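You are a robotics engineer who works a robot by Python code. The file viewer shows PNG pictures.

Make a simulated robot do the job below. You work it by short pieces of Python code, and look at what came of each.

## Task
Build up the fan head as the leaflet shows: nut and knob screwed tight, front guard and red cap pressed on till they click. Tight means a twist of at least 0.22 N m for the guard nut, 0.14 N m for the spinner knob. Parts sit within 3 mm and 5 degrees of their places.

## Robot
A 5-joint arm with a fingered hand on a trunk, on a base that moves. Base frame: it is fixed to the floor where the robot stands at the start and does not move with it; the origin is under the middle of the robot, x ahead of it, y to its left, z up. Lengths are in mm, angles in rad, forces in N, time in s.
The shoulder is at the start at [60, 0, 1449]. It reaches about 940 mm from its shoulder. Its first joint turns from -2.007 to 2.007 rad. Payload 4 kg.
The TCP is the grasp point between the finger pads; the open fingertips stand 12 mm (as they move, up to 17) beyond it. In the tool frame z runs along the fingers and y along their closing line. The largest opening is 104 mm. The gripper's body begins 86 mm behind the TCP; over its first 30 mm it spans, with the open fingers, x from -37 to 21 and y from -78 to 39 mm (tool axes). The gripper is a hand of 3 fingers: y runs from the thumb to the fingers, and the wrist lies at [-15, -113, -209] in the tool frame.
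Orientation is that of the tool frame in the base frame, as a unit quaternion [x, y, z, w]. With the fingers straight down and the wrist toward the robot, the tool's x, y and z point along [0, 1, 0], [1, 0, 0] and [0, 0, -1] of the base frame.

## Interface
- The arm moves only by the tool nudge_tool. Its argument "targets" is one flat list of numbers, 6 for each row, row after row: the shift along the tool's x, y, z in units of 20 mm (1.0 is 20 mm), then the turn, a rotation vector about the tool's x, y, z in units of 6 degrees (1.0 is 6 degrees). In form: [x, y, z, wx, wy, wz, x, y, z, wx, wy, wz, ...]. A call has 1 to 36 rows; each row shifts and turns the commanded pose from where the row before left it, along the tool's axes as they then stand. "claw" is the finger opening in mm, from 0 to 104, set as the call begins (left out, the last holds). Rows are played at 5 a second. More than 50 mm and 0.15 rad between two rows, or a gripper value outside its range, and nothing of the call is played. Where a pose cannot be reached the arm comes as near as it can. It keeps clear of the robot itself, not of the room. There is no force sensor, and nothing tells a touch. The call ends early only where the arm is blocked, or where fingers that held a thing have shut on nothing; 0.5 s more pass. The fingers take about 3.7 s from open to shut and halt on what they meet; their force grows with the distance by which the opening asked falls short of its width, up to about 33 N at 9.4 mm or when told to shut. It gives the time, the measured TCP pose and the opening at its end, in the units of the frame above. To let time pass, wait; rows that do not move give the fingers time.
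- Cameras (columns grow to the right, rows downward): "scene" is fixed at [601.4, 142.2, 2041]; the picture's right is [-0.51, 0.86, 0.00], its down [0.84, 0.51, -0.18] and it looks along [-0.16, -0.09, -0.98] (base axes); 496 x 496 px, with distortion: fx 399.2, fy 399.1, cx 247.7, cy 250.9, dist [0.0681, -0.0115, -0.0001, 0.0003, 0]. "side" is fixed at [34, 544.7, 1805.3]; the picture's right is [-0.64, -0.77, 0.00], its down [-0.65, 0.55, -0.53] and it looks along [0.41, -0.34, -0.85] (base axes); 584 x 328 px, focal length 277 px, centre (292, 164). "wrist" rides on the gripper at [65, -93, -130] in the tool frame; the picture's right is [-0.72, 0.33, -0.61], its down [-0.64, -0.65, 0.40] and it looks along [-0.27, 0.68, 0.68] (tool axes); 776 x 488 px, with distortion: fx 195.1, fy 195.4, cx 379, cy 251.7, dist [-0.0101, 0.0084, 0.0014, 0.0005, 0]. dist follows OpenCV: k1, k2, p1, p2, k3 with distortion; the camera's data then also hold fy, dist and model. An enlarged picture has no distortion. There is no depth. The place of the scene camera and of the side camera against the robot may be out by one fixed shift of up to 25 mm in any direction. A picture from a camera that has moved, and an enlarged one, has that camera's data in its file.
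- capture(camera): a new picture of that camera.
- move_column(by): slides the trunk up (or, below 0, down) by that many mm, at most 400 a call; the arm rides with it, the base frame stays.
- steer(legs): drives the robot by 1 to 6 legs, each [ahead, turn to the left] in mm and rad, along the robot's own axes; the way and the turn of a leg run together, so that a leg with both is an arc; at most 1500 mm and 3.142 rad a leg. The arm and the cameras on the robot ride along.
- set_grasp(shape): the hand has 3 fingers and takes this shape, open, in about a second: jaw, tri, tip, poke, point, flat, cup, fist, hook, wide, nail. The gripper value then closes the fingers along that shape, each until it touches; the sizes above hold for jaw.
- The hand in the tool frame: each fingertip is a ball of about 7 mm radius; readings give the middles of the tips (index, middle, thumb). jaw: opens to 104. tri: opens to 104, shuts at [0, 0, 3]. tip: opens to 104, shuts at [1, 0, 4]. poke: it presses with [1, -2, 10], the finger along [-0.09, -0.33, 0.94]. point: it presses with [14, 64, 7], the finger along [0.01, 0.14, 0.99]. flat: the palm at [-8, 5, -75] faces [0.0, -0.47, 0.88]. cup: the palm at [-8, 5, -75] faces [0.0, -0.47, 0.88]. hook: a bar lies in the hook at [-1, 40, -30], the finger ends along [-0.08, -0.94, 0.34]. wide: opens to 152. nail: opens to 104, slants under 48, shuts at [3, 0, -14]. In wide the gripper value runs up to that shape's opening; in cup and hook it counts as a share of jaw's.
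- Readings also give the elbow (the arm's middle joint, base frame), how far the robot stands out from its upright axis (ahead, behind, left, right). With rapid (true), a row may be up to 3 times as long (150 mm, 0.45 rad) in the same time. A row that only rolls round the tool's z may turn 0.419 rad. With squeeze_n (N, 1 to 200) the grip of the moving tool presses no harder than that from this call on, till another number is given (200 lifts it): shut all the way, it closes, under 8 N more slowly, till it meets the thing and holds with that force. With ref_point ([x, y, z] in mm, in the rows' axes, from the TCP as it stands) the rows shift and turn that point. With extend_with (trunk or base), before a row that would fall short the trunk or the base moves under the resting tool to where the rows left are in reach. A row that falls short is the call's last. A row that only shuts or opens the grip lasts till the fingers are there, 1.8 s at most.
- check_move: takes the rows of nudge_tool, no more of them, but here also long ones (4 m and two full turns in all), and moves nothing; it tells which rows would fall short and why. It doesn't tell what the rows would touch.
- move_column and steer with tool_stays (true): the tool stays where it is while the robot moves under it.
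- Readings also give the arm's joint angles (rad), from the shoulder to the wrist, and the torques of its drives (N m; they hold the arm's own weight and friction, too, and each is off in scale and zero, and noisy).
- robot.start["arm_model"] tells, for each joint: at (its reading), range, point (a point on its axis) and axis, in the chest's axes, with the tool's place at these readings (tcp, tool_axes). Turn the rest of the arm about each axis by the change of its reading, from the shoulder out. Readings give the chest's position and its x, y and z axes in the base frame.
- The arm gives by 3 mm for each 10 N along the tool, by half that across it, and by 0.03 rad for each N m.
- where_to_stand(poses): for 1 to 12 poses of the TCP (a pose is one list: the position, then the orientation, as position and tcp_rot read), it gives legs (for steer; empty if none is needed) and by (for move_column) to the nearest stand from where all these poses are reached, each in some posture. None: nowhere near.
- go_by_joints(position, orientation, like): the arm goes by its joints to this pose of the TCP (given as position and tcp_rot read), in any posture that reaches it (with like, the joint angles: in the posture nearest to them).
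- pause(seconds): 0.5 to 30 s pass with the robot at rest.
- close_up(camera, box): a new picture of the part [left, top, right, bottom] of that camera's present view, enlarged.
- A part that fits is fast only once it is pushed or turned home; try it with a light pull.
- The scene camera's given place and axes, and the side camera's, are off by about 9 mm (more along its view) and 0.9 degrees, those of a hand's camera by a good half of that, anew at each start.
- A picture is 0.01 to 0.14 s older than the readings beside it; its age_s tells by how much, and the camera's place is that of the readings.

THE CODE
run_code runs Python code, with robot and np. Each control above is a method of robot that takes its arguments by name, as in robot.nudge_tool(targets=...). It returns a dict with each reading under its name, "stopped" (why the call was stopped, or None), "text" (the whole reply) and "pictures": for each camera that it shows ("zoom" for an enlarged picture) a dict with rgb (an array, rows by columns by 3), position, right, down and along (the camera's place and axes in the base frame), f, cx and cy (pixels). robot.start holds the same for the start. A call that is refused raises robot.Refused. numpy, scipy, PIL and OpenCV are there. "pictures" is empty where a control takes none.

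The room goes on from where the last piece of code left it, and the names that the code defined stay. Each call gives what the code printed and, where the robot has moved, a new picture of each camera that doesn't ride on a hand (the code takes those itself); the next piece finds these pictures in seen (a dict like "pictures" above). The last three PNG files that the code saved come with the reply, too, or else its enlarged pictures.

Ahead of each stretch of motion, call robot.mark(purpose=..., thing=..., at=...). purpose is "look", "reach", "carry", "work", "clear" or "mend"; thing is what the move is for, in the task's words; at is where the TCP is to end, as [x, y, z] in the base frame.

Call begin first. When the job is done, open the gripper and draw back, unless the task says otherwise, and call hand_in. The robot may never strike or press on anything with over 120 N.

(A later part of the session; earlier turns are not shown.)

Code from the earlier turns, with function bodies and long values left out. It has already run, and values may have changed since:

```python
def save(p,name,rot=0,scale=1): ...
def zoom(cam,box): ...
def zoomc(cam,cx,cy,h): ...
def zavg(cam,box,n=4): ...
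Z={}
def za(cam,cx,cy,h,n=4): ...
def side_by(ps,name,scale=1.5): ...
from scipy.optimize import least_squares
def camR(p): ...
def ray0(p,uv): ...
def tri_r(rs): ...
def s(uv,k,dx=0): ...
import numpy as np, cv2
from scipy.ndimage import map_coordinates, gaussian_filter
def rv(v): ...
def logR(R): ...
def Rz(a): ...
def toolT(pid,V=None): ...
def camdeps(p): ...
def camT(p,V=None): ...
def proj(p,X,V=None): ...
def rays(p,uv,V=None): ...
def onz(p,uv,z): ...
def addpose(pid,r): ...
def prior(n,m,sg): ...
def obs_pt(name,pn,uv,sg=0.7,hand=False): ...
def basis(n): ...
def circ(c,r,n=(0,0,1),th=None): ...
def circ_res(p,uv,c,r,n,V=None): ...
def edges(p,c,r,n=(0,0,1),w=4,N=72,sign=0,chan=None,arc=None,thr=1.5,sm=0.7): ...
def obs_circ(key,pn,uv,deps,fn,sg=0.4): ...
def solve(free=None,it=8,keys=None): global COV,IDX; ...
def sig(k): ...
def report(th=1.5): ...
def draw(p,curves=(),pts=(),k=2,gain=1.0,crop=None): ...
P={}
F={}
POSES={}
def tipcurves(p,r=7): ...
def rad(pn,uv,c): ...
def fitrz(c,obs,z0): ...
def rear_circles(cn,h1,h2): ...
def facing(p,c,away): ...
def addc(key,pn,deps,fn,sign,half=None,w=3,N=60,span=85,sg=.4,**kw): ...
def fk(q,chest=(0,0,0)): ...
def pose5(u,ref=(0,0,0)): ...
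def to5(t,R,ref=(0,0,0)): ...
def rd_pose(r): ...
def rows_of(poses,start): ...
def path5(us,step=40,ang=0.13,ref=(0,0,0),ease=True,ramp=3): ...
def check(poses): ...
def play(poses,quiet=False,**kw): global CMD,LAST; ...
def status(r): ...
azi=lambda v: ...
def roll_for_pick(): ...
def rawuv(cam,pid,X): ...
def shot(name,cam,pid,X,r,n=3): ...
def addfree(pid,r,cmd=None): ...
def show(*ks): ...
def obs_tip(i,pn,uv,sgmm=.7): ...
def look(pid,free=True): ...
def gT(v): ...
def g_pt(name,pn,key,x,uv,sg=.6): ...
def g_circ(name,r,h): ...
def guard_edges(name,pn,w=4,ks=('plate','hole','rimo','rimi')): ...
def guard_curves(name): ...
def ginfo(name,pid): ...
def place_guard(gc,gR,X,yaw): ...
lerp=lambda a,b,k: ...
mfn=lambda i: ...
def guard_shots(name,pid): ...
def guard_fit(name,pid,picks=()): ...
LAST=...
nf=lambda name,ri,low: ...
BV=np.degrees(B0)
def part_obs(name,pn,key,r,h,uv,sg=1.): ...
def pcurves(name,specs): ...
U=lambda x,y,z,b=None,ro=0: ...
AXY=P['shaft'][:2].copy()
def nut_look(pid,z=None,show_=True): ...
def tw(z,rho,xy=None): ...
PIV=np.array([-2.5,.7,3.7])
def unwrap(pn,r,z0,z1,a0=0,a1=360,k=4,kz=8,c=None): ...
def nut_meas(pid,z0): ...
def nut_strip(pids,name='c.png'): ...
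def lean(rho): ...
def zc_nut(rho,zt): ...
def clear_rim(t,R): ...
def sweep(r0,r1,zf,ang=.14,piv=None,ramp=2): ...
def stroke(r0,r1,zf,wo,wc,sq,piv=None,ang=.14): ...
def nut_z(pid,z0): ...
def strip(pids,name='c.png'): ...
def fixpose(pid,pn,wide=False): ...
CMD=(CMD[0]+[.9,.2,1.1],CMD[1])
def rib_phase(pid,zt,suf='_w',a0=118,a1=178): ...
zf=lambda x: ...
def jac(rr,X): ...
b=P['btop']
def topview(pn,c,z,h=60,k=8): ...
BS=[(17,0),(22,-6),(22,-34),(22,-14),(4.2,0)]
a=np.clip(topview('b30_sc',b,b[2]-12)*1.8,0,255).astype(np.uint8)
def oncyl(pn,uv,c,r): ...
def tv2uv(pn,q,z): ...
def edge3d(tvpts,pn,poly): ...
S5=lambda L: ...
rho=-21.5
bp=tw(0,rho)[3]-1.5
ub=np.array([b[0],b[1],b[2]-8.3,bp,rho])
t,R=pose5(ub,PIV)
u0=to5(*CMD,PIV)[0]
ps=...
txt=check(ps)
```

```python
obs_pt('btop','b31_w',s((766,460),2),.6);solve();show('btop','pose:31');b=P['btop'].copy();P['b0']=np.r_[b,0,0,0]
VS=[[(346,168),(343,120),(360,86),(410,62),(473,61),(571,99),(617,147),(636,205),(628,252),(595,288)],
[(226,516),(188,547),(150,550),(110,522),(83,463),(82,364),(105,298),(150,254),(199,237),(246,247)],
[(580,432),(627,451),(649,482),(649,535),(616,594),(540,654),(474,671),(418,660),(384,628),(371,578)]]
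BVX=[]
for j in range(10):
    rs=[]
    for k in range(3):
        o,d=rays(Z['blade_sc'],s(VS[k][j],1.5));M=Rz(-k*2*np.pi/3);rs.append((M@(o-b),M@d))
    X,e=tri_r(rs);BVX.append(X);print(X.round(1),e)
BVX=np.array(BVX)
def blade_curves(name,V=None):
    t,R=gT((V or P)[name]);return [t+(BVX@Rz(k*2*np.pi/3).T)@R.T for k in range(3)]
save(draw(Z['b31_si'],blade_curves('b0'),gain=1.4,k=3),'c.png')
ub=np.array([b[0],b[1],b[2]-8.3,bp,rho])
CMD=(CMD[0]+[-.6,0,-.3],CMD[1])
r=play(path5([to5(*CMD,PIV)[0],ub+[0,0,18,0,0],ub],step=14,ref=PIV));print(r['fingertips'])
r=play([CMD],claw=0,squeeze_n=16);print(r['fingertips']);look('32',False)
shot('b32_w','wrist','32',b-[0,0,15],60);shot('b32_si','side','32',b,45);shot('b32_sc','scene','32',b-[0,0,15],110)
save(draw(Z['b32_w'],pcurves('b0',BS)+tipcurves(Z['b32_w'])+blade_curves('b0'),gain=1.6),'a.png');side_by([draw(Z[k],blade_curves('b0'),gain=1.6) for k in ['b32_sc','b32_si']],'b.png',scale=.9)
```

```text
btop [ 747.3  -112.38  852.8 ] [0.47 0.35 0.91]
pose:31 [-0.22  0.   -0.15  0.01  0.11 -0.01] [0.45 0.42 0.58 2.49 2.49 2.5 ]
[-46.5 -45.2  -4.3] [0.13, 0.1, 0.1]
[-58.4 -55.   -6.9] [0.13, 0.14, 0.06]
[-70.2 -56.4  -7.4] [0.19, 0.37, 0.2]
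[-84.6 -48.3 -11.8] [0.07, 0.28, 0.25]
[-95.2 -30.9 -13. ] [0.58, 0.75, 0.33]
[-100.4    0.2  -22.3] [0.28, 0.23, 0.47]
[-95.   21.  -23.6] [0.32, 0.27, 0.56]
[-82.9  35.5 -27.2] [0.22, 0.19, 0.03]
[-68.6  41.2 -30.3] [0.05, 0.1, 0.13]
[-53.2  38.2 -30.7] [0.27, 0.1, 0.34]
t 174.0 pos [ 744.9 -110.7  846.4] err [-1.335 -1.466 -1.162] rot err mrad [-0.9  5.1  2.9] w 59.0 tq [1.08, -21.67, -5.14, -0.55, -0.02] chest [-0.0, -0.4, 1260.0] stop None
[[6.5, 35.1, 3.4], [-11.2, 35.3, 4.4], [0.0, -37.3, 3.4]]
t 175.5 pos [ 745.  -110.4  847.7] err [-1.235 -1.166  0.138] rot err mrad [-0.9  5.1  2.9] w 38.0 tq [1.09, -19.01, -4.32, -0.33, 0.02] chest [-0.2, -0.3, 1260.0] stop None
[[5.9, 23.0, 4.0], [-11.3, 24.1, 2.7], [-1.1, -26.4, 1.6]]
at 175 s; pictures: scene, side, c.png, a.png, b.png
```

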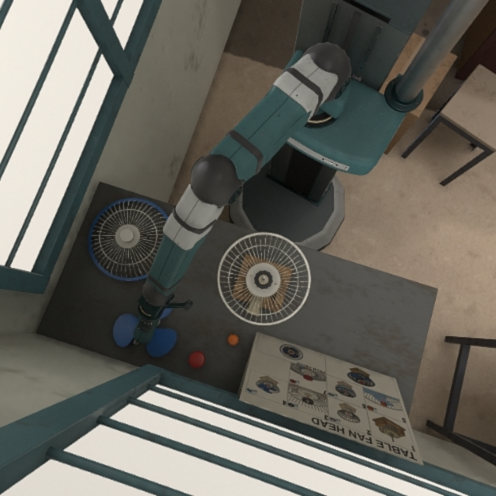

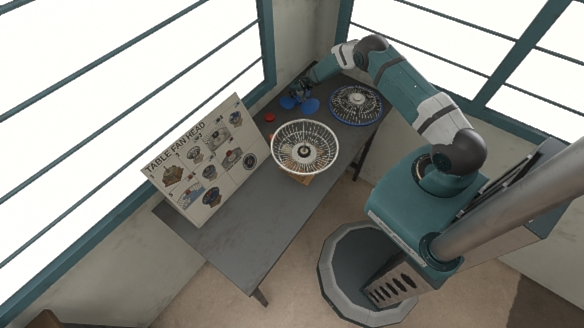

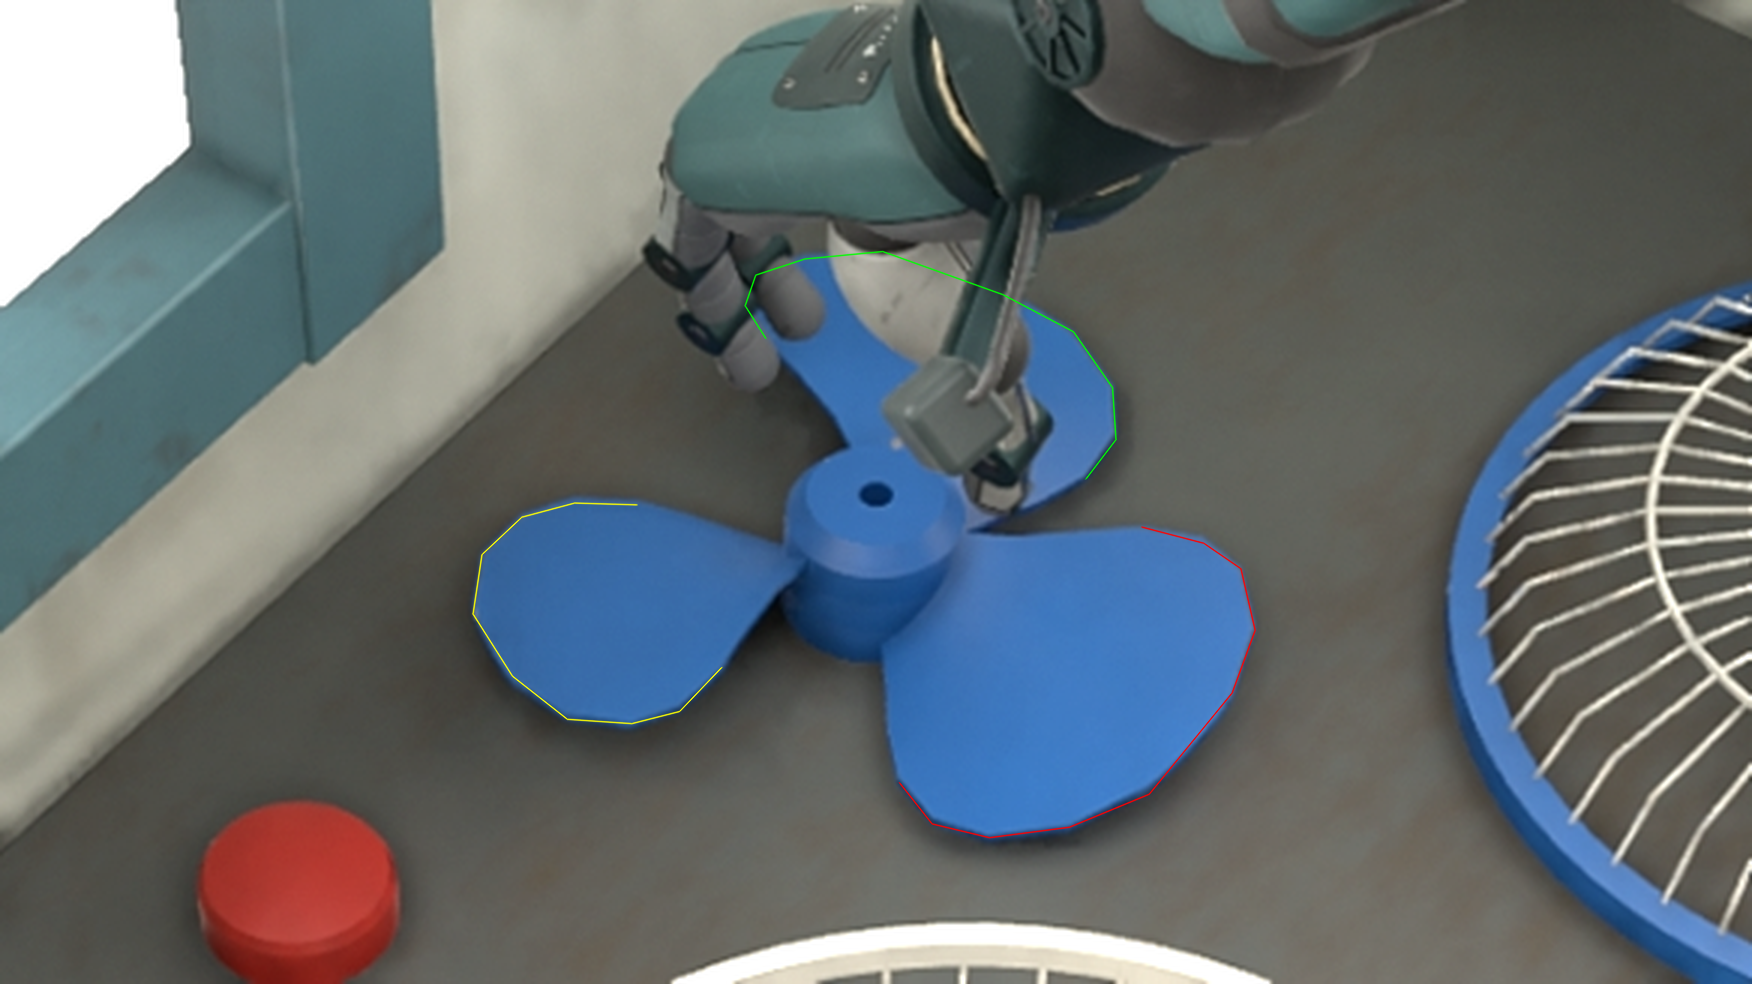

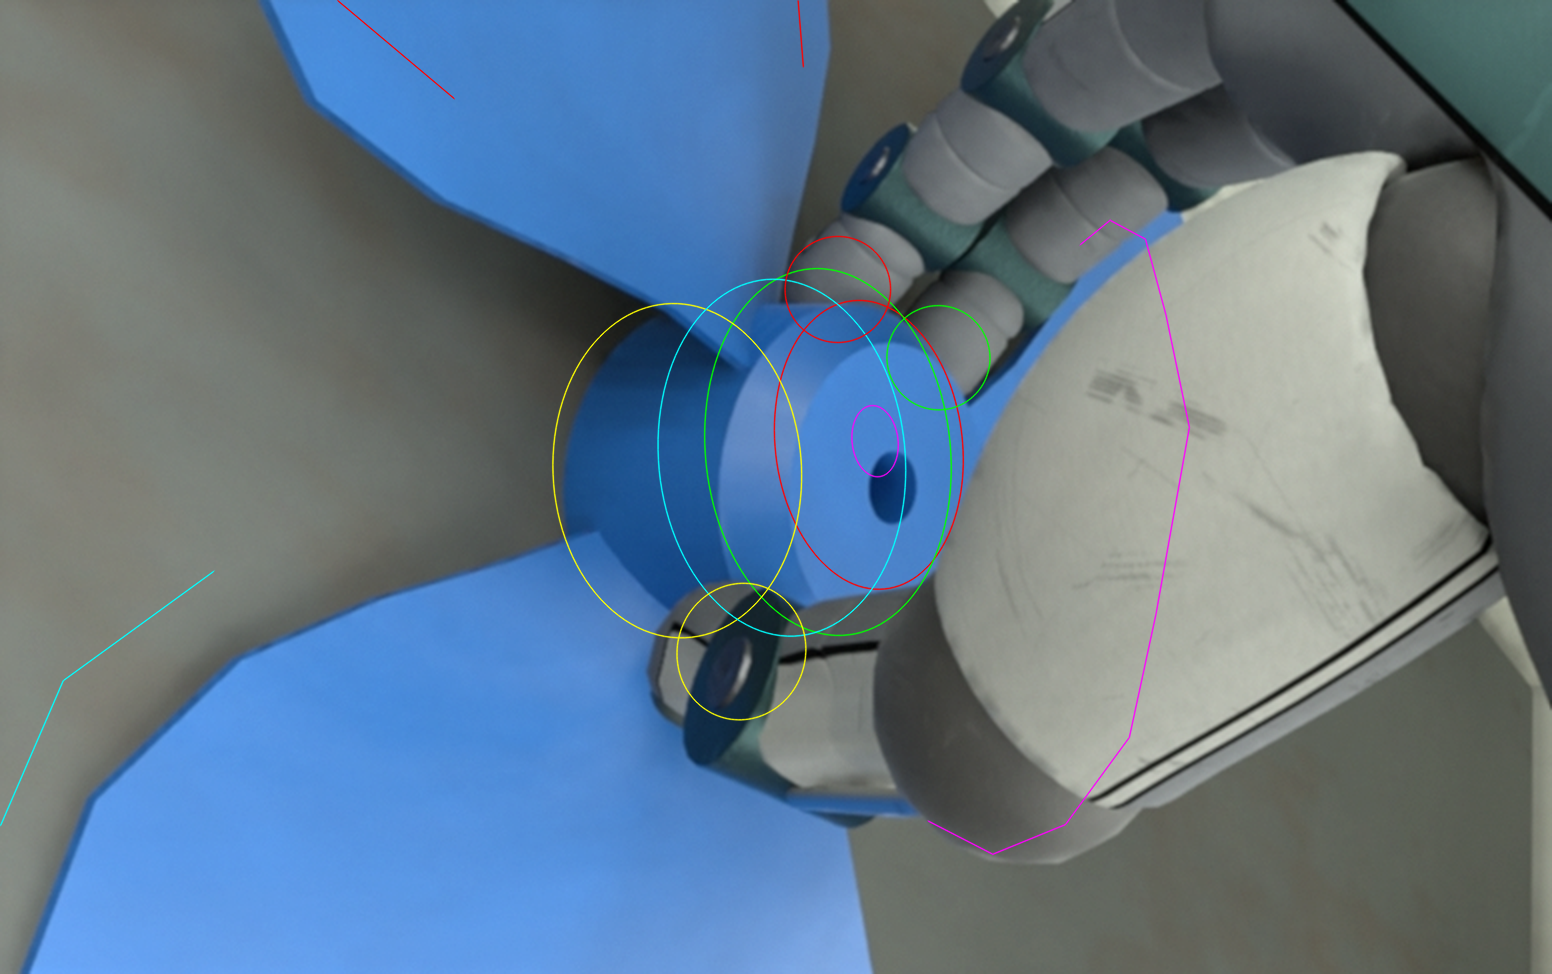

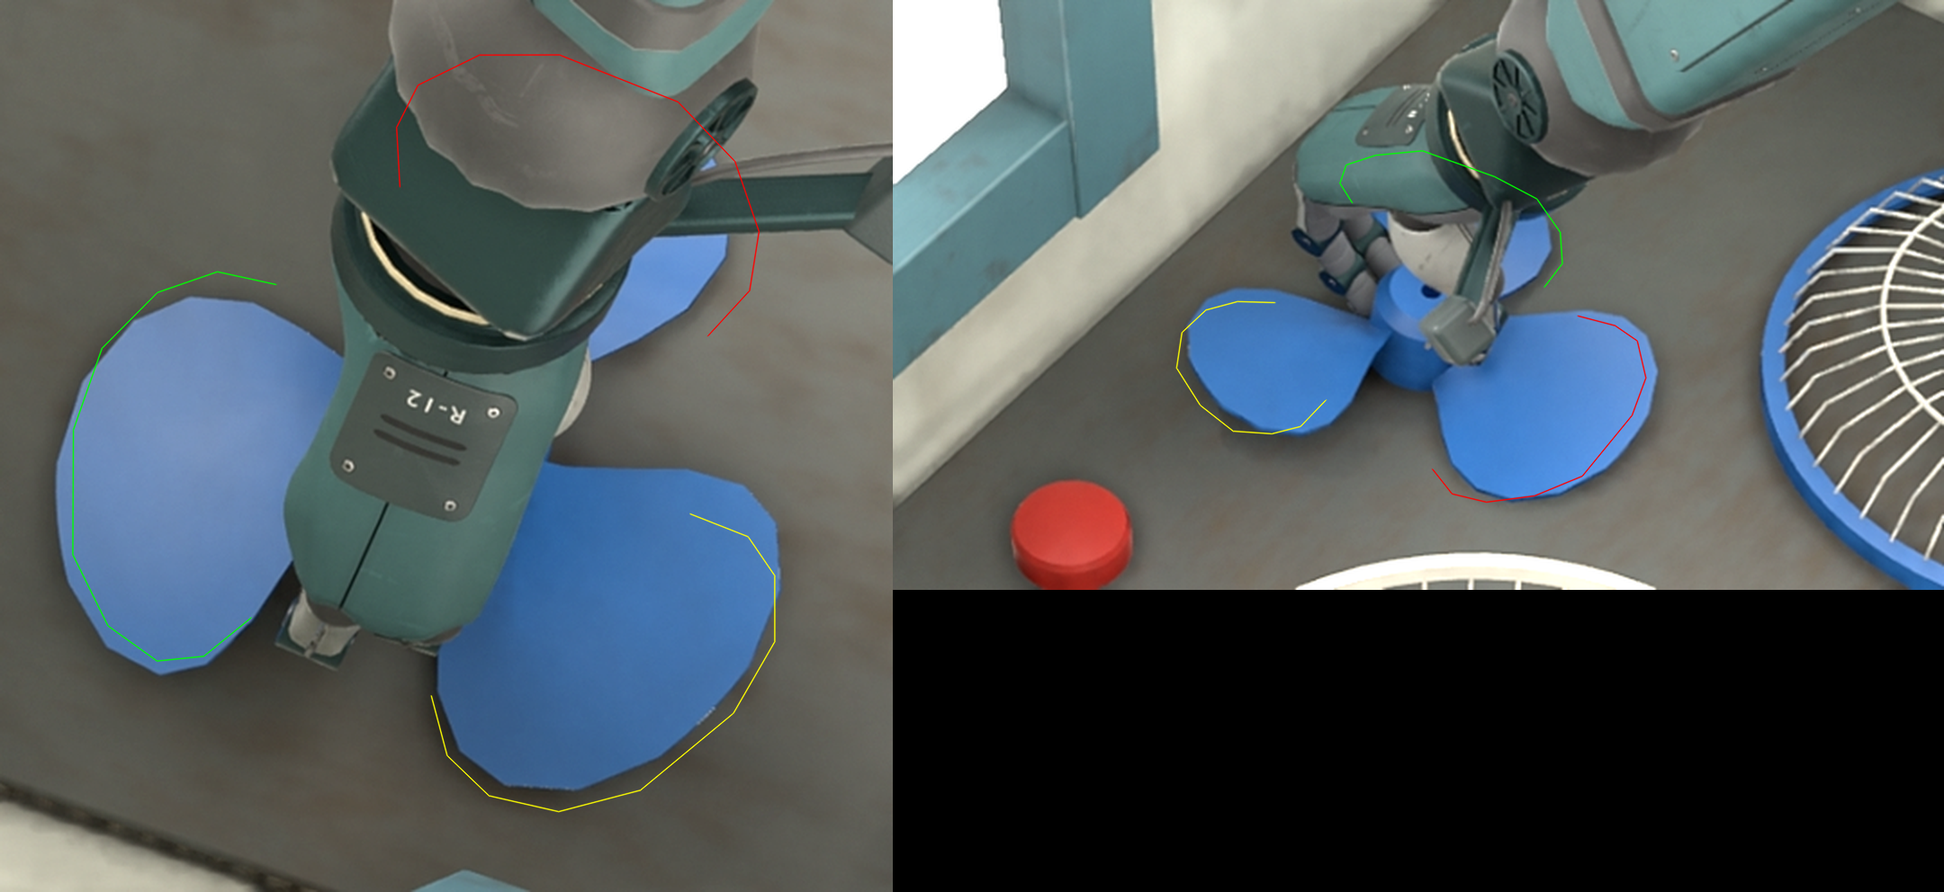

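```python
def blueness(p):
    im=gaussian_filter(p['rgb'].astype(float),(.7,.7,0));return (im[...,2]-im[...,0])/(im[...,2]+im[...,0]+10)
def blade_edges(name,pn,w=4,sg=.8):
    p=Z[pn];g=blueness(p);gi=gaussian_filter(p['rgb'].astype(float)@np.array([-1,0,1.]),.7);H,W=g.shape;t,R=gT(P[name]);o,_=camT(p);L=[]
    ss=np.arange(-w,w+.01,.1)
    for k in range(3):
        V_=BVX@Rz(k*2*np.pi/3).T;cen=V_.mean(0)
        for j in range(9):
            if j==4: continue
            for a in (.2,.4,.6,.8):
                x=V_[j]*(1-a)+V_[j+1]*a;q=proj(p,t+R@x);d=proj(p,t+R@V_[j+1])-proj(p,t+R@V_[j]);d/=np.linalg.norm(d);nn=np.array([d[1],-d[0]])
                nn*=np.sign(nn@(q-proj(p,t+R@cen)))
                x2=x-[0,0,1.8]
                if (proj(p,t+R@x2)-q)@nn>0: x=x2;q=proj(p,t+R@x)
                pts=q+np.outer(ss,nn)
                if pts.min()<5 or pts[:,0].max()>W-6 or pts[:,1].max()>H-6: continue
                dd=map_coordinates(gi,(pts-.5*nn)[:,::-1].T,order=1)-map_coordinates(gi,(pts+.5*nn)[:,::-1].T,order=1);dd=gaussian_filter(dd,4,mode='nearest');i=dd.argmax()
                gv=map_coordinates(g,np.array([pts[i]-3*nn,pts[i]+3*nn])[:,::-1].T,order=1)
                if 0<i<len(ss)-1 and gv[0]>.2 and gv[1]<.1: L.append(np.r_[x,pts[i],nn])
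    if len(L)<3: return 0
    L=np.array(L);kk=max(1,np.sqrt(len(L)/20))
    def f(V):
        t,R=gT(V[name]);e=np.sum((proj(p,t+L[:,:3]@R.T,V)-L[:,3:5])*L[:,5:7],1)/sg;return np.sign(e)*np.sqrt(4*np.log1p(e*e/4))/kk
    F[f'bl:{name}:{pn}']=(camdeps(p)+[name],f);return len(L)
P['b32']=np.r_[b+[-5,-3,0],0,-80,100]
g_pt('b32','b32_w','hole',[0,0,0],s((892.5,488),2),.5);g_pt('b32','b32_si','hole',[0,0,0],s((1431.5,292),1.8,496),1)
for j,q in [(2,(161,674)),(3,(107,646)),(8,(191,297))]: g_pt('b32','b32_sc',f'r{j}',BVX[j]@Rz(2*np.pi/3).T,s(q,1.8),1.5)
for j,q in [(0,(689,470)),(1,(745,486)),(7,(506,785)),(8,(461,751))]: g_pt('b32','b32_sc',f'l{j}',BVX[j]@Rz(4*np.pi/3).T,s(q,1.8),1.5)
obs_pt('hs1','b32_sc',s((450.5,505.5),1.8),.6,True);obs_pt('hs2','b32_sc',s((494,412),1.8),.6,True)
fr=['b32','pose:32'];print(solve(fr))
for w_ in (4,3):
    print([blade_edges('b32',pn,w_*(2 if pn[-1]=='w' else 1),2.5 if pn[-1]=='w' else .7) for pn in ['b32_sc','b32_si','b32_w']]);print(solve(fr))
show(*fr);bc,bR=ginfo('b32','32')
save(draw(Z['b32_w'],pcurves('b32',BS)+tipcurves(Z['b32_w'])+blade_curves('b32'),gain=1.6),'a.png');side_by([draw(Z[k],blade_curves('b32'),gain=1.6) for k in ['b32_sc','b32_si']],'b.png',scale=.9)
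for x in LAST['fingertips']:
    X=bR.T@(np.array(x)-bc);print('tip in hub frame r %.1f az %.1f z %.1f'%(np.hypot(*X[:2]),azi(X),X[2]))
def level(c,Rr,X,x0):
    r=least_squares(lambda x:(pose5([*X,*x],c)[1]@Rr)[:2,2]*57.3,x0);return np.r_[X,r.x]
print(level(bc,bR,[*AXY,1020],[bp,rho]),bp,rho)
```

```text
3.933756165813017
[71, 69, 17]
43.10108878802576
[71, 72, 17]
45.872638111356466
b32 [ 744.28 -116.95  856.04   61.55 -101.39  107.16] [0.13 0.14 0.31 2.87 3.04 1.27]
pose:32 [-0.11  0.59  2.14 -2.93 -2.53 -1.01] [0.23 0.21 0.36 1.52 1.77 1.88]
centre [ 744.279 -116.952  856.044] normal [-0.101 -0.061  0.993] tilt 6.795915615626982 yaw 5.984088020732909 | in hand: c [-8.199 -1.771 -4.409] tilt along h 26.621323954666522 along x -15.454860868578768
tip in hub frame r 25.5 az 27.8 z -15.2
tip in hub frame r 25.3 az -9.6 z -9.5
tip in hub frame r 26.0 az 170.1 z -4.3
[ 464.73   109.747 1020.      32.497  -30.137] 37.50728897257438 -21.5
at 175 s; pictures: a.png, b.png
```

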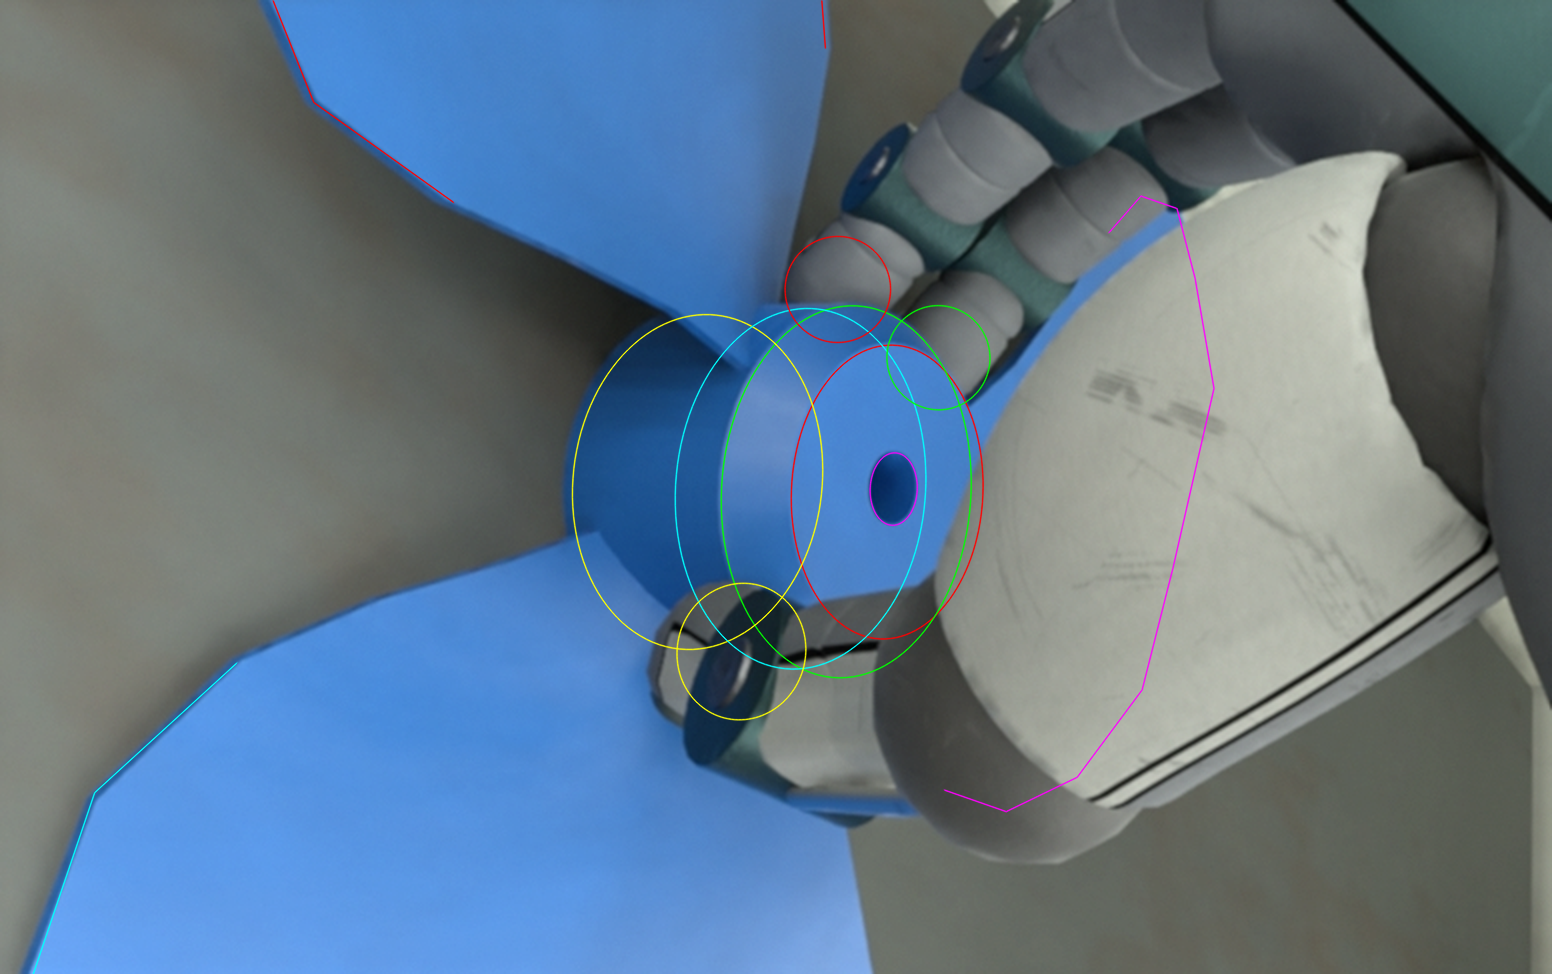

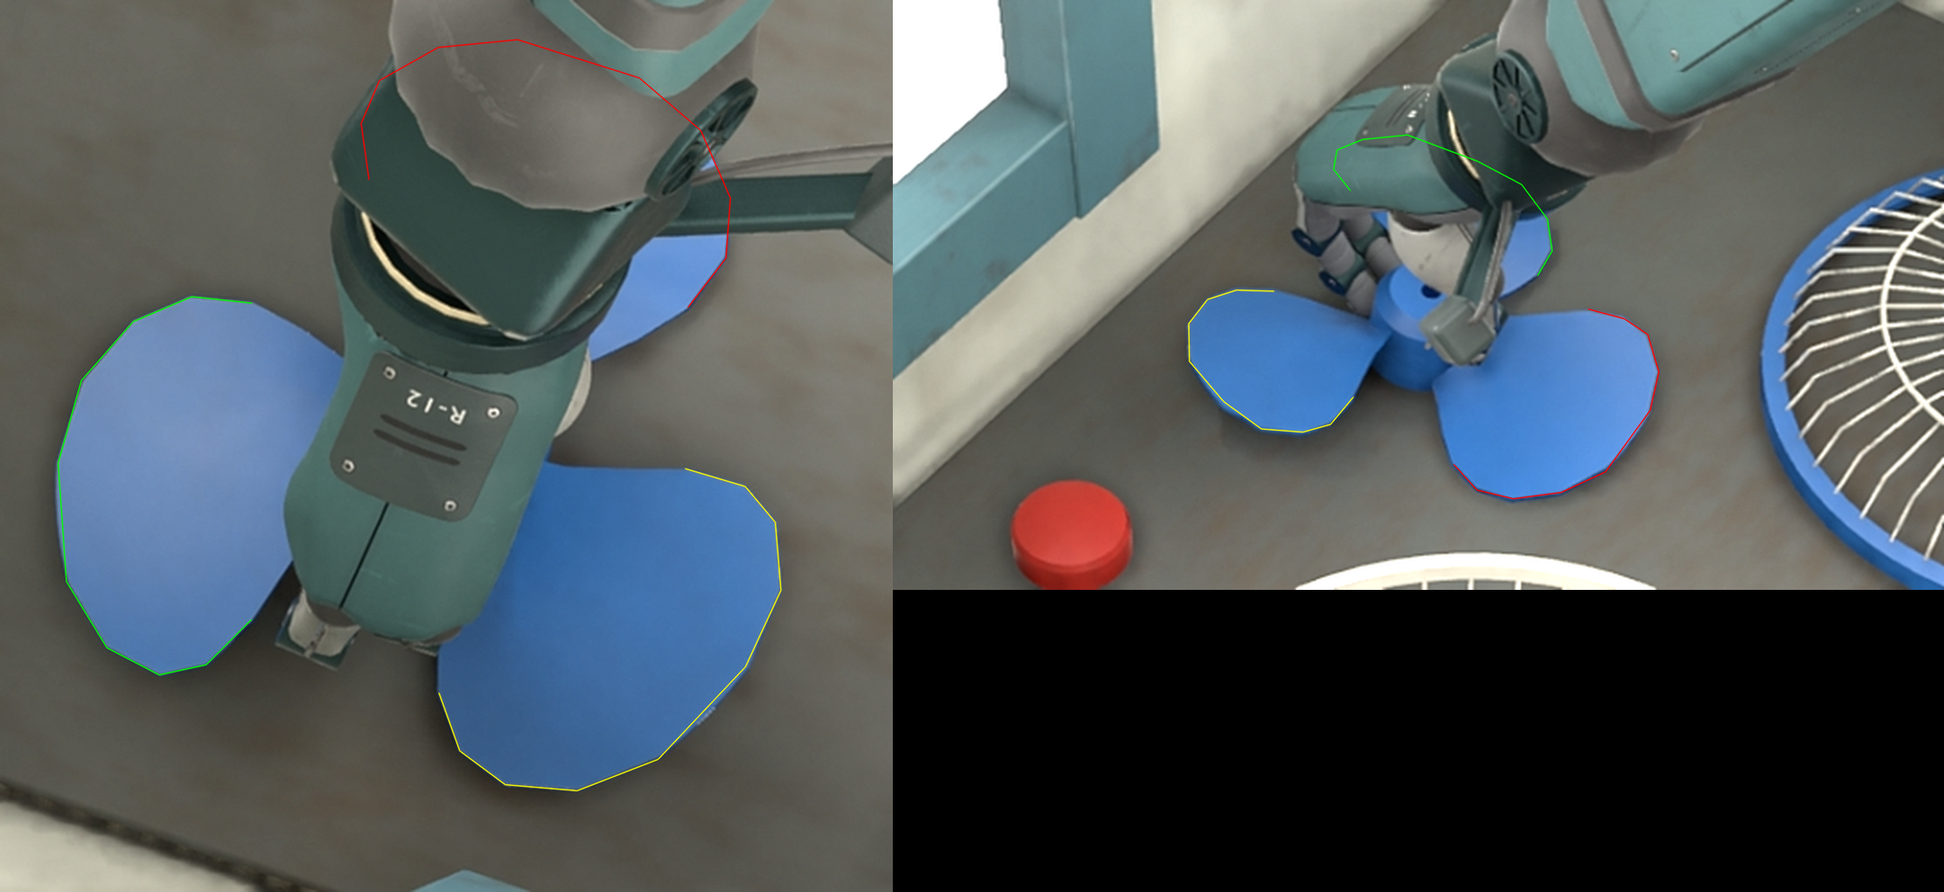

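```python
u0=to5(*CMD,bc)[0];u1=level(bc,bR,u0[:3]+[0,0,16],[bp,rho])
robot.mark(purpose='carry',thing='fan blade',at=[float(AXY[0]),float(AXY[1]),960.])
r=play([pose5(lerp(u0,u1,k),bc) for k in (.15,.45,.8,1)]);print(r['fingertips']);look('33',False)
def part_init(name,pid,c,Rr):
    tt,Rt=toolT(pid);G=Rt@Rr;P[name]=np.r_[tt+Rt@c,-1000*G[1,2],1000*G[0,2],1000*np.radians(azi(G[:,0]))];return P[name][:3].copy()
def blade_look(pid,ws=(10,5,3)):
    name='b'+pid;X=part_init(name,pid,bc,bR)
    shot(name+'_w','wrist',pid,X-[0,0,25],60);shot(name+'_si','side',pid,X-[0,0,15],95);shot(name+'_sc','scene',pid,X-[0,0,15],110)
    fr=[name,'pose:'+pid]
    for w_ in ws:
        nn=[blade_edges(name,name+sf,w_*(2 if sf=='_w' else 1),(2.5 if sf=='_w' else .7)*max(1,w_/4)) for sf in ['_sc','_si','_w']];c=solve(fr)
    for sf in ['_w','_si']: addc(name+'hole',name+sf,[name],g_circ(name,4.25,0),1,w=3 if sf=='_w' else 2,N=24,chan=(0,0,1),thr=8,sg=.5)
    c=solve(fr);print(nn,c);show(*fr)
    save(draw(Z[name+'_w'],pcurves(name,BS)+blade_curves(name),gain=1.6),'a.png');side_by([draw(Z[name+k],blade_curves(name),gain=1.6) for k in ['_sc','_si']],'b.png',scale=.9)
    c_,R_=ginfo(name,pid)
    for x in POSES[pid]['fingertips']:
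        X=R_.T@(np.array(x)-c_);print('tip in hub frame r %.1f az %.1f z %.1f'%(np.hypot(*X[:2]),azi(X),X[2]))
    print('moved in hand',c_-bc,np.degrees(logR(R_@bR.T)))
    return c_,R_
bc,bR=blade_look('33')
```

```text
t 176.8 pos [ 743.1 -109.1  860.5] err [-1.586  0.614 -2.577] rot err mrad [-0.6  2.  -0.8] w 36.5 tq [0.78, -23.38, -6.14, -0.72, -0.07] chest [0.3, -0.5, 1259.9] stop None
[[6.1, 22.6, 3.9], [-11.2, 23.7, 4.3], [0.1, -27.9, 3.1]]
[68, 75, 17] 57.00695412527793
b33 [ 743.79 -115.47  868.94   16.62  -10.97  203.67] [0.14 0.16 0.27 3.03 3.3  1.41]
pose:33 [1.61 0.23 0.08 0.17 2.19 2.65] [0.33 0.3  0.54 2.47 2.43 2.17]
centre [ 743.791 -115.468  868.936] normal [-0.011 -0.017  1.   ] tilt 1.1407180455382082 yaw 11.663919018743007 | in hand: c [-8.043 -3.777 -5.942] tilt along h 25.542121615261483 along x -16.09759445328715
tip in hub frame r 26.3 az 27.7 z -17.4
tip in hub frame r 26.4 az -9.5 z -13.1
tip in hub frame r 26.1 az 171.9 z -7.1
moved in hand [ 0.156 -2.006 -1.532] [-0.542  0.994  2.069]
at 177 s; pictures: scene, side, a.png, b.png
```

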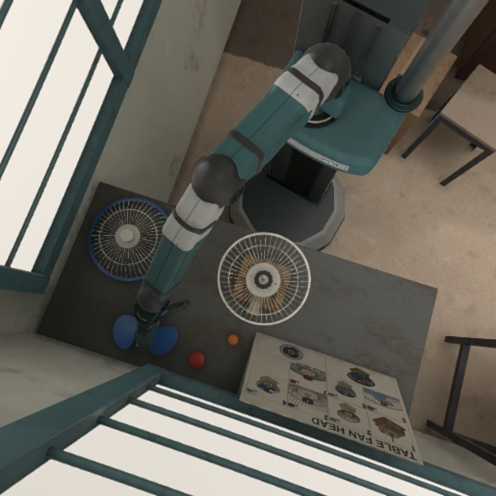

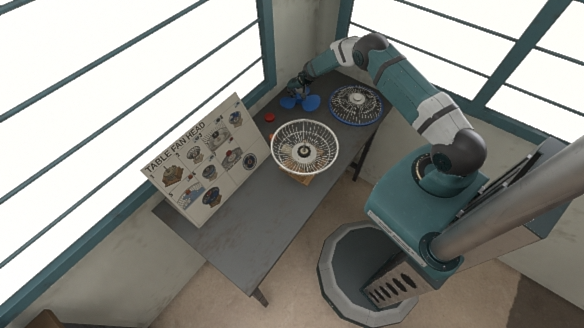

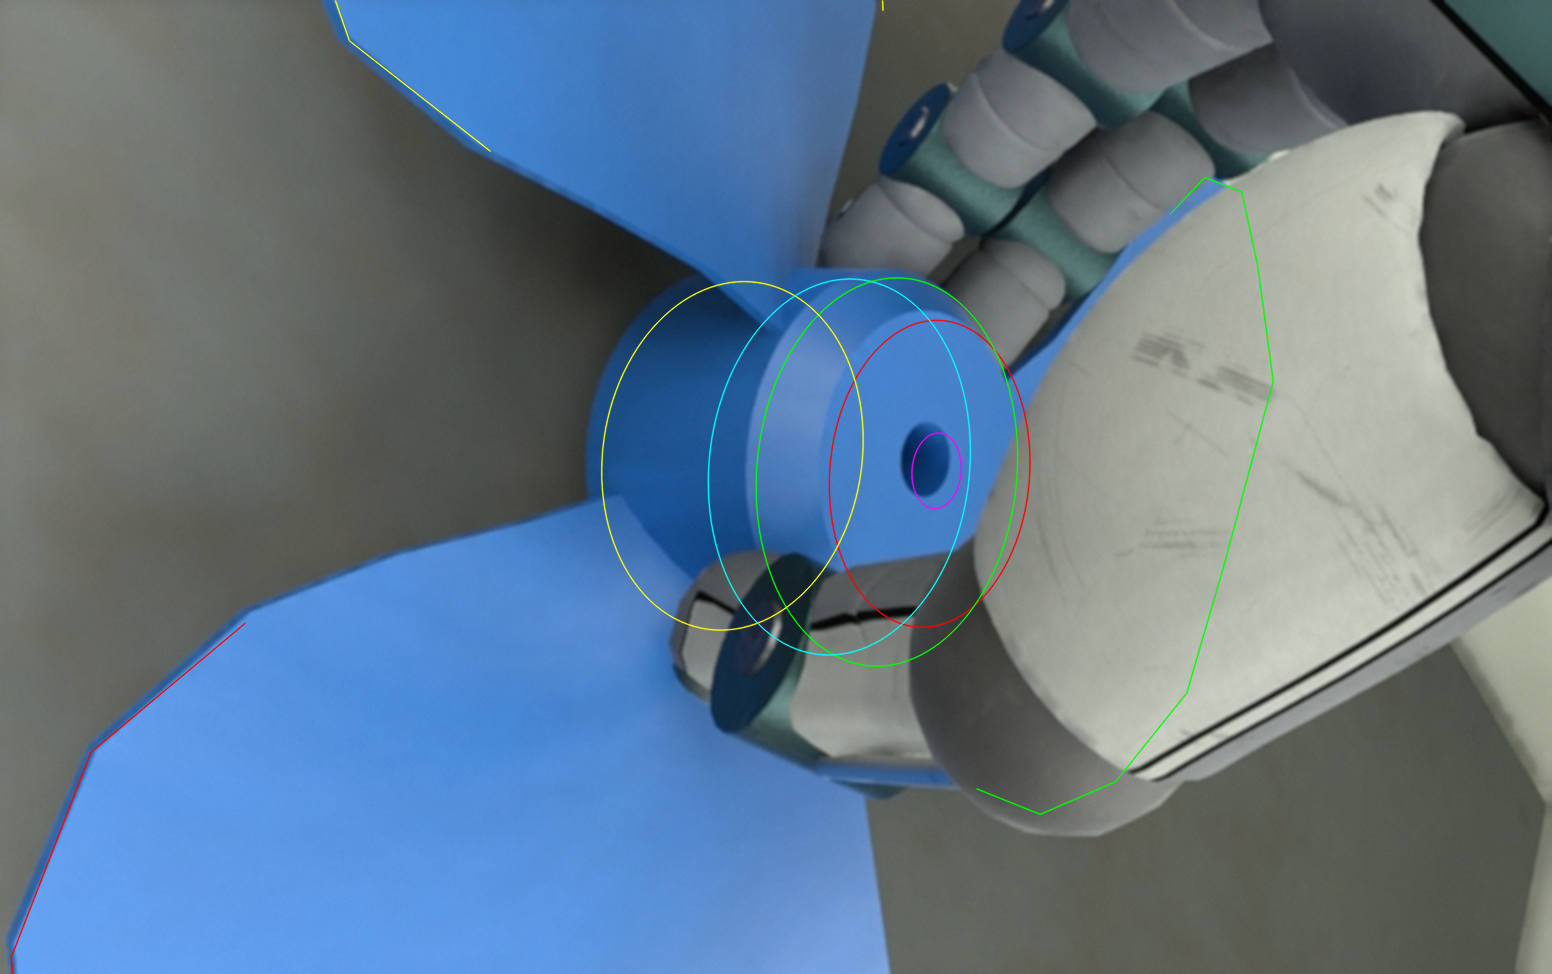

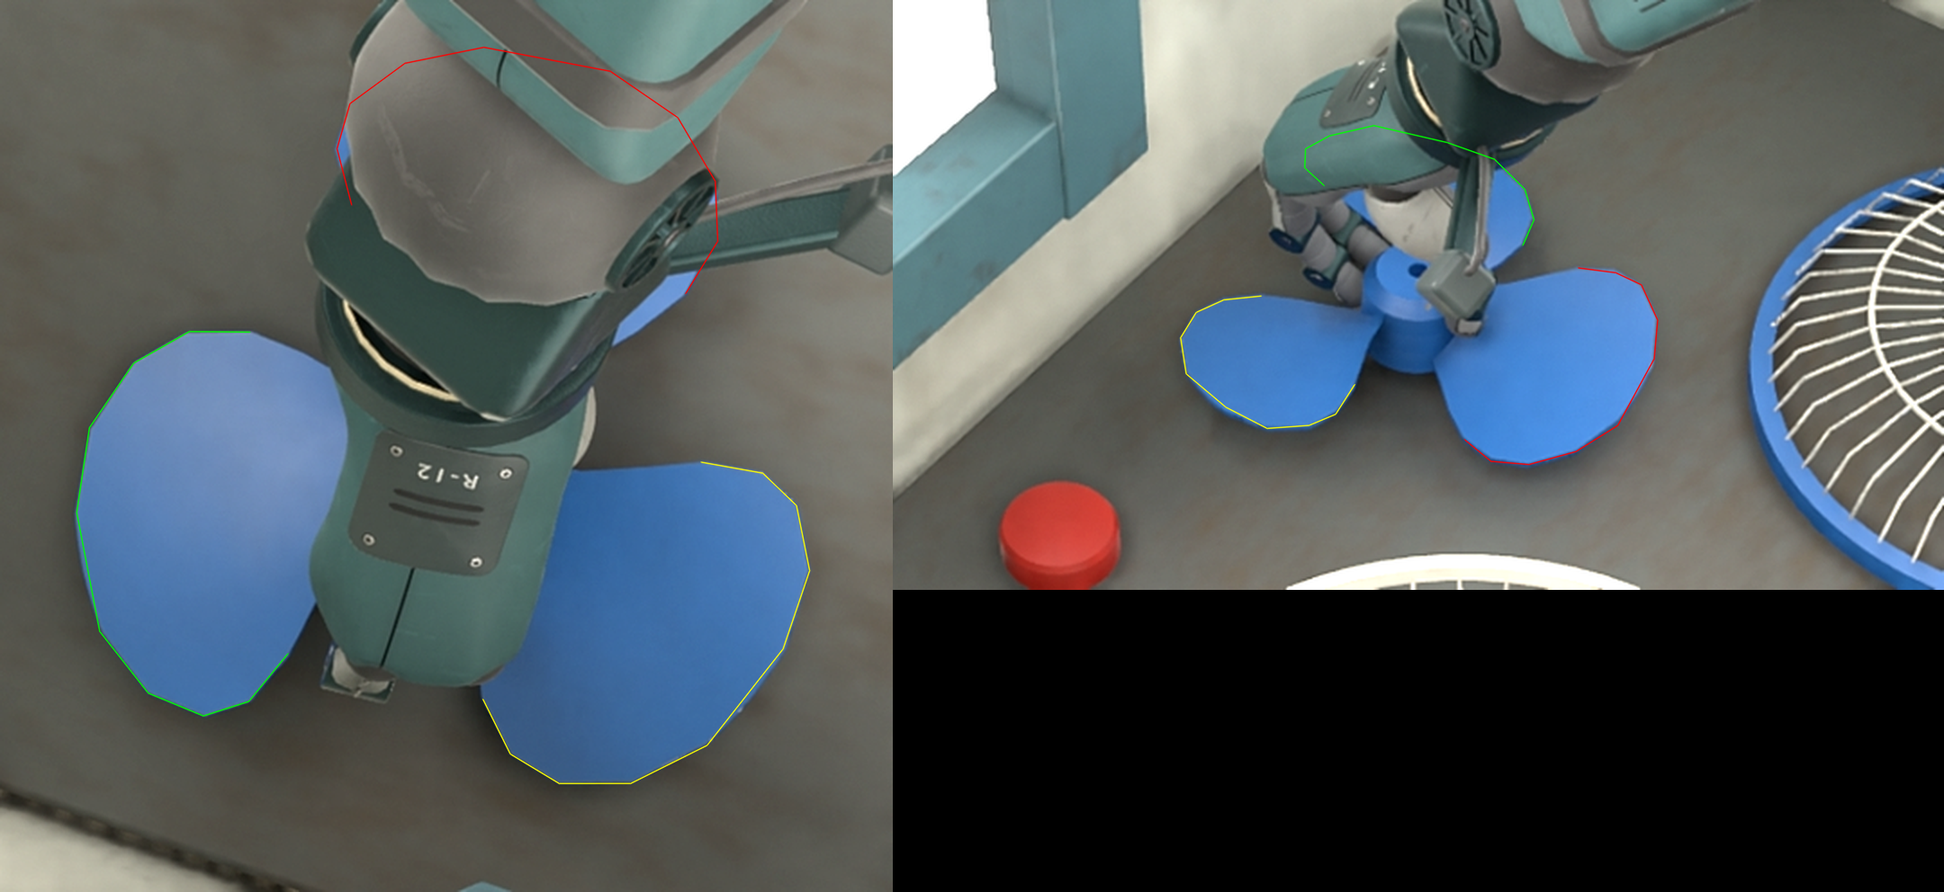

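```python
P['bv']=BVX.ravel().copy();prior('bv',P['bv'],np.tile([.7,.7,1.5],10));P['bd']=np.array([22.3,34.5,6.,17.]);prior('bd',P['bd'],[.5,1,.7,.5])
RK=np.array([Rz(k*2*np.pi/3) for k in range(3)])
def blade_edges(name,pn,w=4,sg=.8):
    p=Z[pn];g=blueness(p);gi=gaussian_filter(p['rgb'].astype(float)@np.array([-1,0,1.]),.7);H,W=g.shape;t,R=gT(P[name]);L=[]
    ss=np.arange(-w,w+.01,.1)
    for k in range(3):
        V_=P['bv'].reshape(10,3)@RK[k].T;cen=V_.mean(0)
        for j in range(9):
            if j==4: continue
            for a in (.2,.4,.6,.8):
                x=V_[j]*(1-a)+V_[j+1]*a;q=proj(p,t+R@x);d=proj(p,t+R@V_[j+1])-proj(p,t+R@V_[j]);d/=np.linalg.norm(d);nn=np.array([d[1],-d[0]])
                nn*=np.sign(nn@(q-proj(p,t+R@cen)));dz=0
                if (proj(p,t+R@(x-[0,0,1.6]))-q)@nn>0: dz=-1.6;q=proj(p,t+R@(x+[0,0,dz]))
                pts=q+np.outer(ss,nn)
                if pts.min()<5 or pts[:,0].max()>W-6 or pts[:,1].max()>H-6: continue
                dd=map_coordinates(gi,(pts-.5*nn)[:,::-1].T,order=1)-map_coordinates(gi,(pts+.5*nn)[:,::-1].T,order=1);dd=gaussian_filter(dd,4,mode='nearest');i=dd.argmax()
                gv=map_coordinates(g,np.array([pts[i]-3*nn,pts[i]+3*nn])[:,::-1].T,order=1)
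                if 0<i<len(ss)-1 and gv[0]>.2 and gv[1]<.1: L.append(np.r_[k,j,a,dz,pts[i],nn])
    if len(L)<3: return 0
    L=np.array(L);kk=max(1,np.sqrt(len(L)/20));K=L[:,0].astype(int);J=L[:,1].astype(int);A=L[:,2:3]
    def f(V):
        t,R=gT(V[name]);B=V['bv'].reshape(10,3);x=np.einsum('nij,nj->ni',RK[K],B[J]*(1-A)+B[J+1]*A);x[:,2]+=L[:,3]
        e=np.sum((proj(p,t+x@R.T,V)-L[:,4:6])*L[:,6:8],1)/sg;return np.sign(e)*np.sqrt(4*np.log1p(e*e/4))/kk
    F[f'bl:{name}:{pn}']=(camdeps(p)+[name,'bv'],f);return len(L)
def hub_edges(name,pn,w=4):
    k=1 if Z[pn]['cam']=='wrist' else .6
    addc(name+'hb',pn,[name,'bd'],g_circ(name,lambda V:V['bd'][0],lambda V:-V['bd'][1]),-1,arc=np.array([100,135])+np.degrees(P[name][5]/1000),w=w*k*2,N=14,chan=(-1,0,1),thr=4,sg=.6)
    a=facing(Z[pn],P[name][:3],False)
    addc(name+'hc',pn,[name,'bd'],g_circ(name,lambda V:V['bd'][0],lambda V:-V['bd'][2]),-1,arc=(a-50,a+5),w=w*k,N=14,thr=3,sg=.6)
    addc(name+'hole',pn,[name],g_circ(name,4.25,0),1,w=w*k,N=24,chan=(0,0,1),thr=8,sg=.5)
for pn in ['blade_sc','blade_si','b31_si','b31_w','w0b','b8_w']: print(pn,blade_edges('b0',pn,5,.6 if Z[pn]['cam']!='wrist' else 1.2))
for pn in ['b31_w','b30_si']: hub_edges('b0',pn,3)
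F['b0']=(['b0','btop'],lambda V:np.r_[(V['b0'][:3]-V['btop'])/.05,V['b0'][3:]/.5])
F.pop('circ:b33hole:b33_w',0);F.pop('circ:b33hole:b33_si',0)
g_pt('b33','b33_w','hole',[0,0,0],s((925.5,459.5),2),.5);solve(['b33','pose:33'])
for nm in ['b32','b33']:
    for sf in ['_sc','_si','_w']: blade_edges(nm,nm+sf,5 if sf=='_w' else 3,1.5 if sf=='_w' else .6)
    hub_edges(nm,nm+'_w')
obs_pt('hs1','b33_sc',s((476,562),1.8),.6,True);obs_pt('hs2','b33_sc',s((506,473),1.8),.6,True)
print(solve());report();show('b32','b33','bd','btop','shaft','pose:33','wrist');BVX=P['bv'].reshape(10,3).copy();print(BVX.round(1).T)
c2,R2=ginfo('b32','32');bc,bR=ginfo('b33','33');print(bc-c2,np.degrees(logR(bR@R2.T)))
BS=[(17,0),(P['bd'][0],-P['bd'][2]),(P['bd'][0],-P['bd'][1]),(4.25,0)]
save(draw(Z['b33_w'],pcurves('b33',BS)+blade_curves('b33'),gain=1.6),'a.png')
```

```text
blade_sc 96
blade_si 96
b31_si 83
b31_w 9
w0b 94
b8_w 15
407.5563843681901
  pt:pegL:motor_si [ 0.4 -1.6]
  pt:ctop:small_si [-1.5 -0. ]
  prior:pose:2 [ 1.8  1.  -0.8 -0.4 -0.9 -0.4]
  circ:g3rimo:g3_si 1.06
  circ:mtop:w0a 1.07
  circ:n10b:n10_w [ 0.8 -1.4  1.9  1.3 -1.3 -0.1]
  prior:pose:33 [ 1.1 -0.4  1.9  0.1 -0.6 -0.2]
b32 [ 744.54 -117.01  854.73   59.7  -102.31  106.55] [0.36 0.28 0.72 2.41 2.41 1.37]
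b33 [ 744.13 -115.63  867.63   14.63   -8.02  204.66] [0.36 0.28 0.72 2.45 2.56 1.47]
bd [22.34 35.22  5.7  17.  ] [0.17 0.25 0.22 0.5 ]
btop [ 747.39 -112.65  852.07] [0.36 0.27 0.7 ]
shaft [464.74 109.75 978.22] [0.26 0.16 0.67]
pose:33 [ 0.76 -0.31  1.31  0.16 -1.6  -0.62] [0.27 0.27 0.38 1.61 1.7  1.67]
wrist [ 0.49  3.12 -4.48  1.89  0.21  3.24] [0.23 0.28 0.59 0.87 0.98 1.03]
[[ -46.4  -58.3  -70.4  -84.5  -95.3 -100.2  -94.9  -82.9  -68.9  -53.2]
 [ -45.3  -55.1  -56.4  -48.2  -31.     0.1   20.8   35.8   41.    38.2]
 [  -4.7   -5.8   -7.6  -10.6  -14.3  -20.2  -23.5  -26.9  -28.7  -29.7]]
centre [ 744.536 -117.009  854.725] normal [-0.102 -0.06   0.993] tilt 6.786989142506873 yaw 5.954042032779166 | in hand: c [-7.985 -1.837 -4.398] tilt along h 26.58203189459635 along x -15.272523574995786
centre [ 744.128 -115.626  867.627] normal [-0.008 -0.015  1.   ] tilt 0.9557361729953071 yaw 11.72196728378685 | in hand: c [-7.358 -2.145 -3.712] tilt along h 25.898203592631706 along x -16.108416305432428
[ 0.627 -0.307  0.686] [-0.165  1.126  1.639]
at 177 s; pictures: a.png
```

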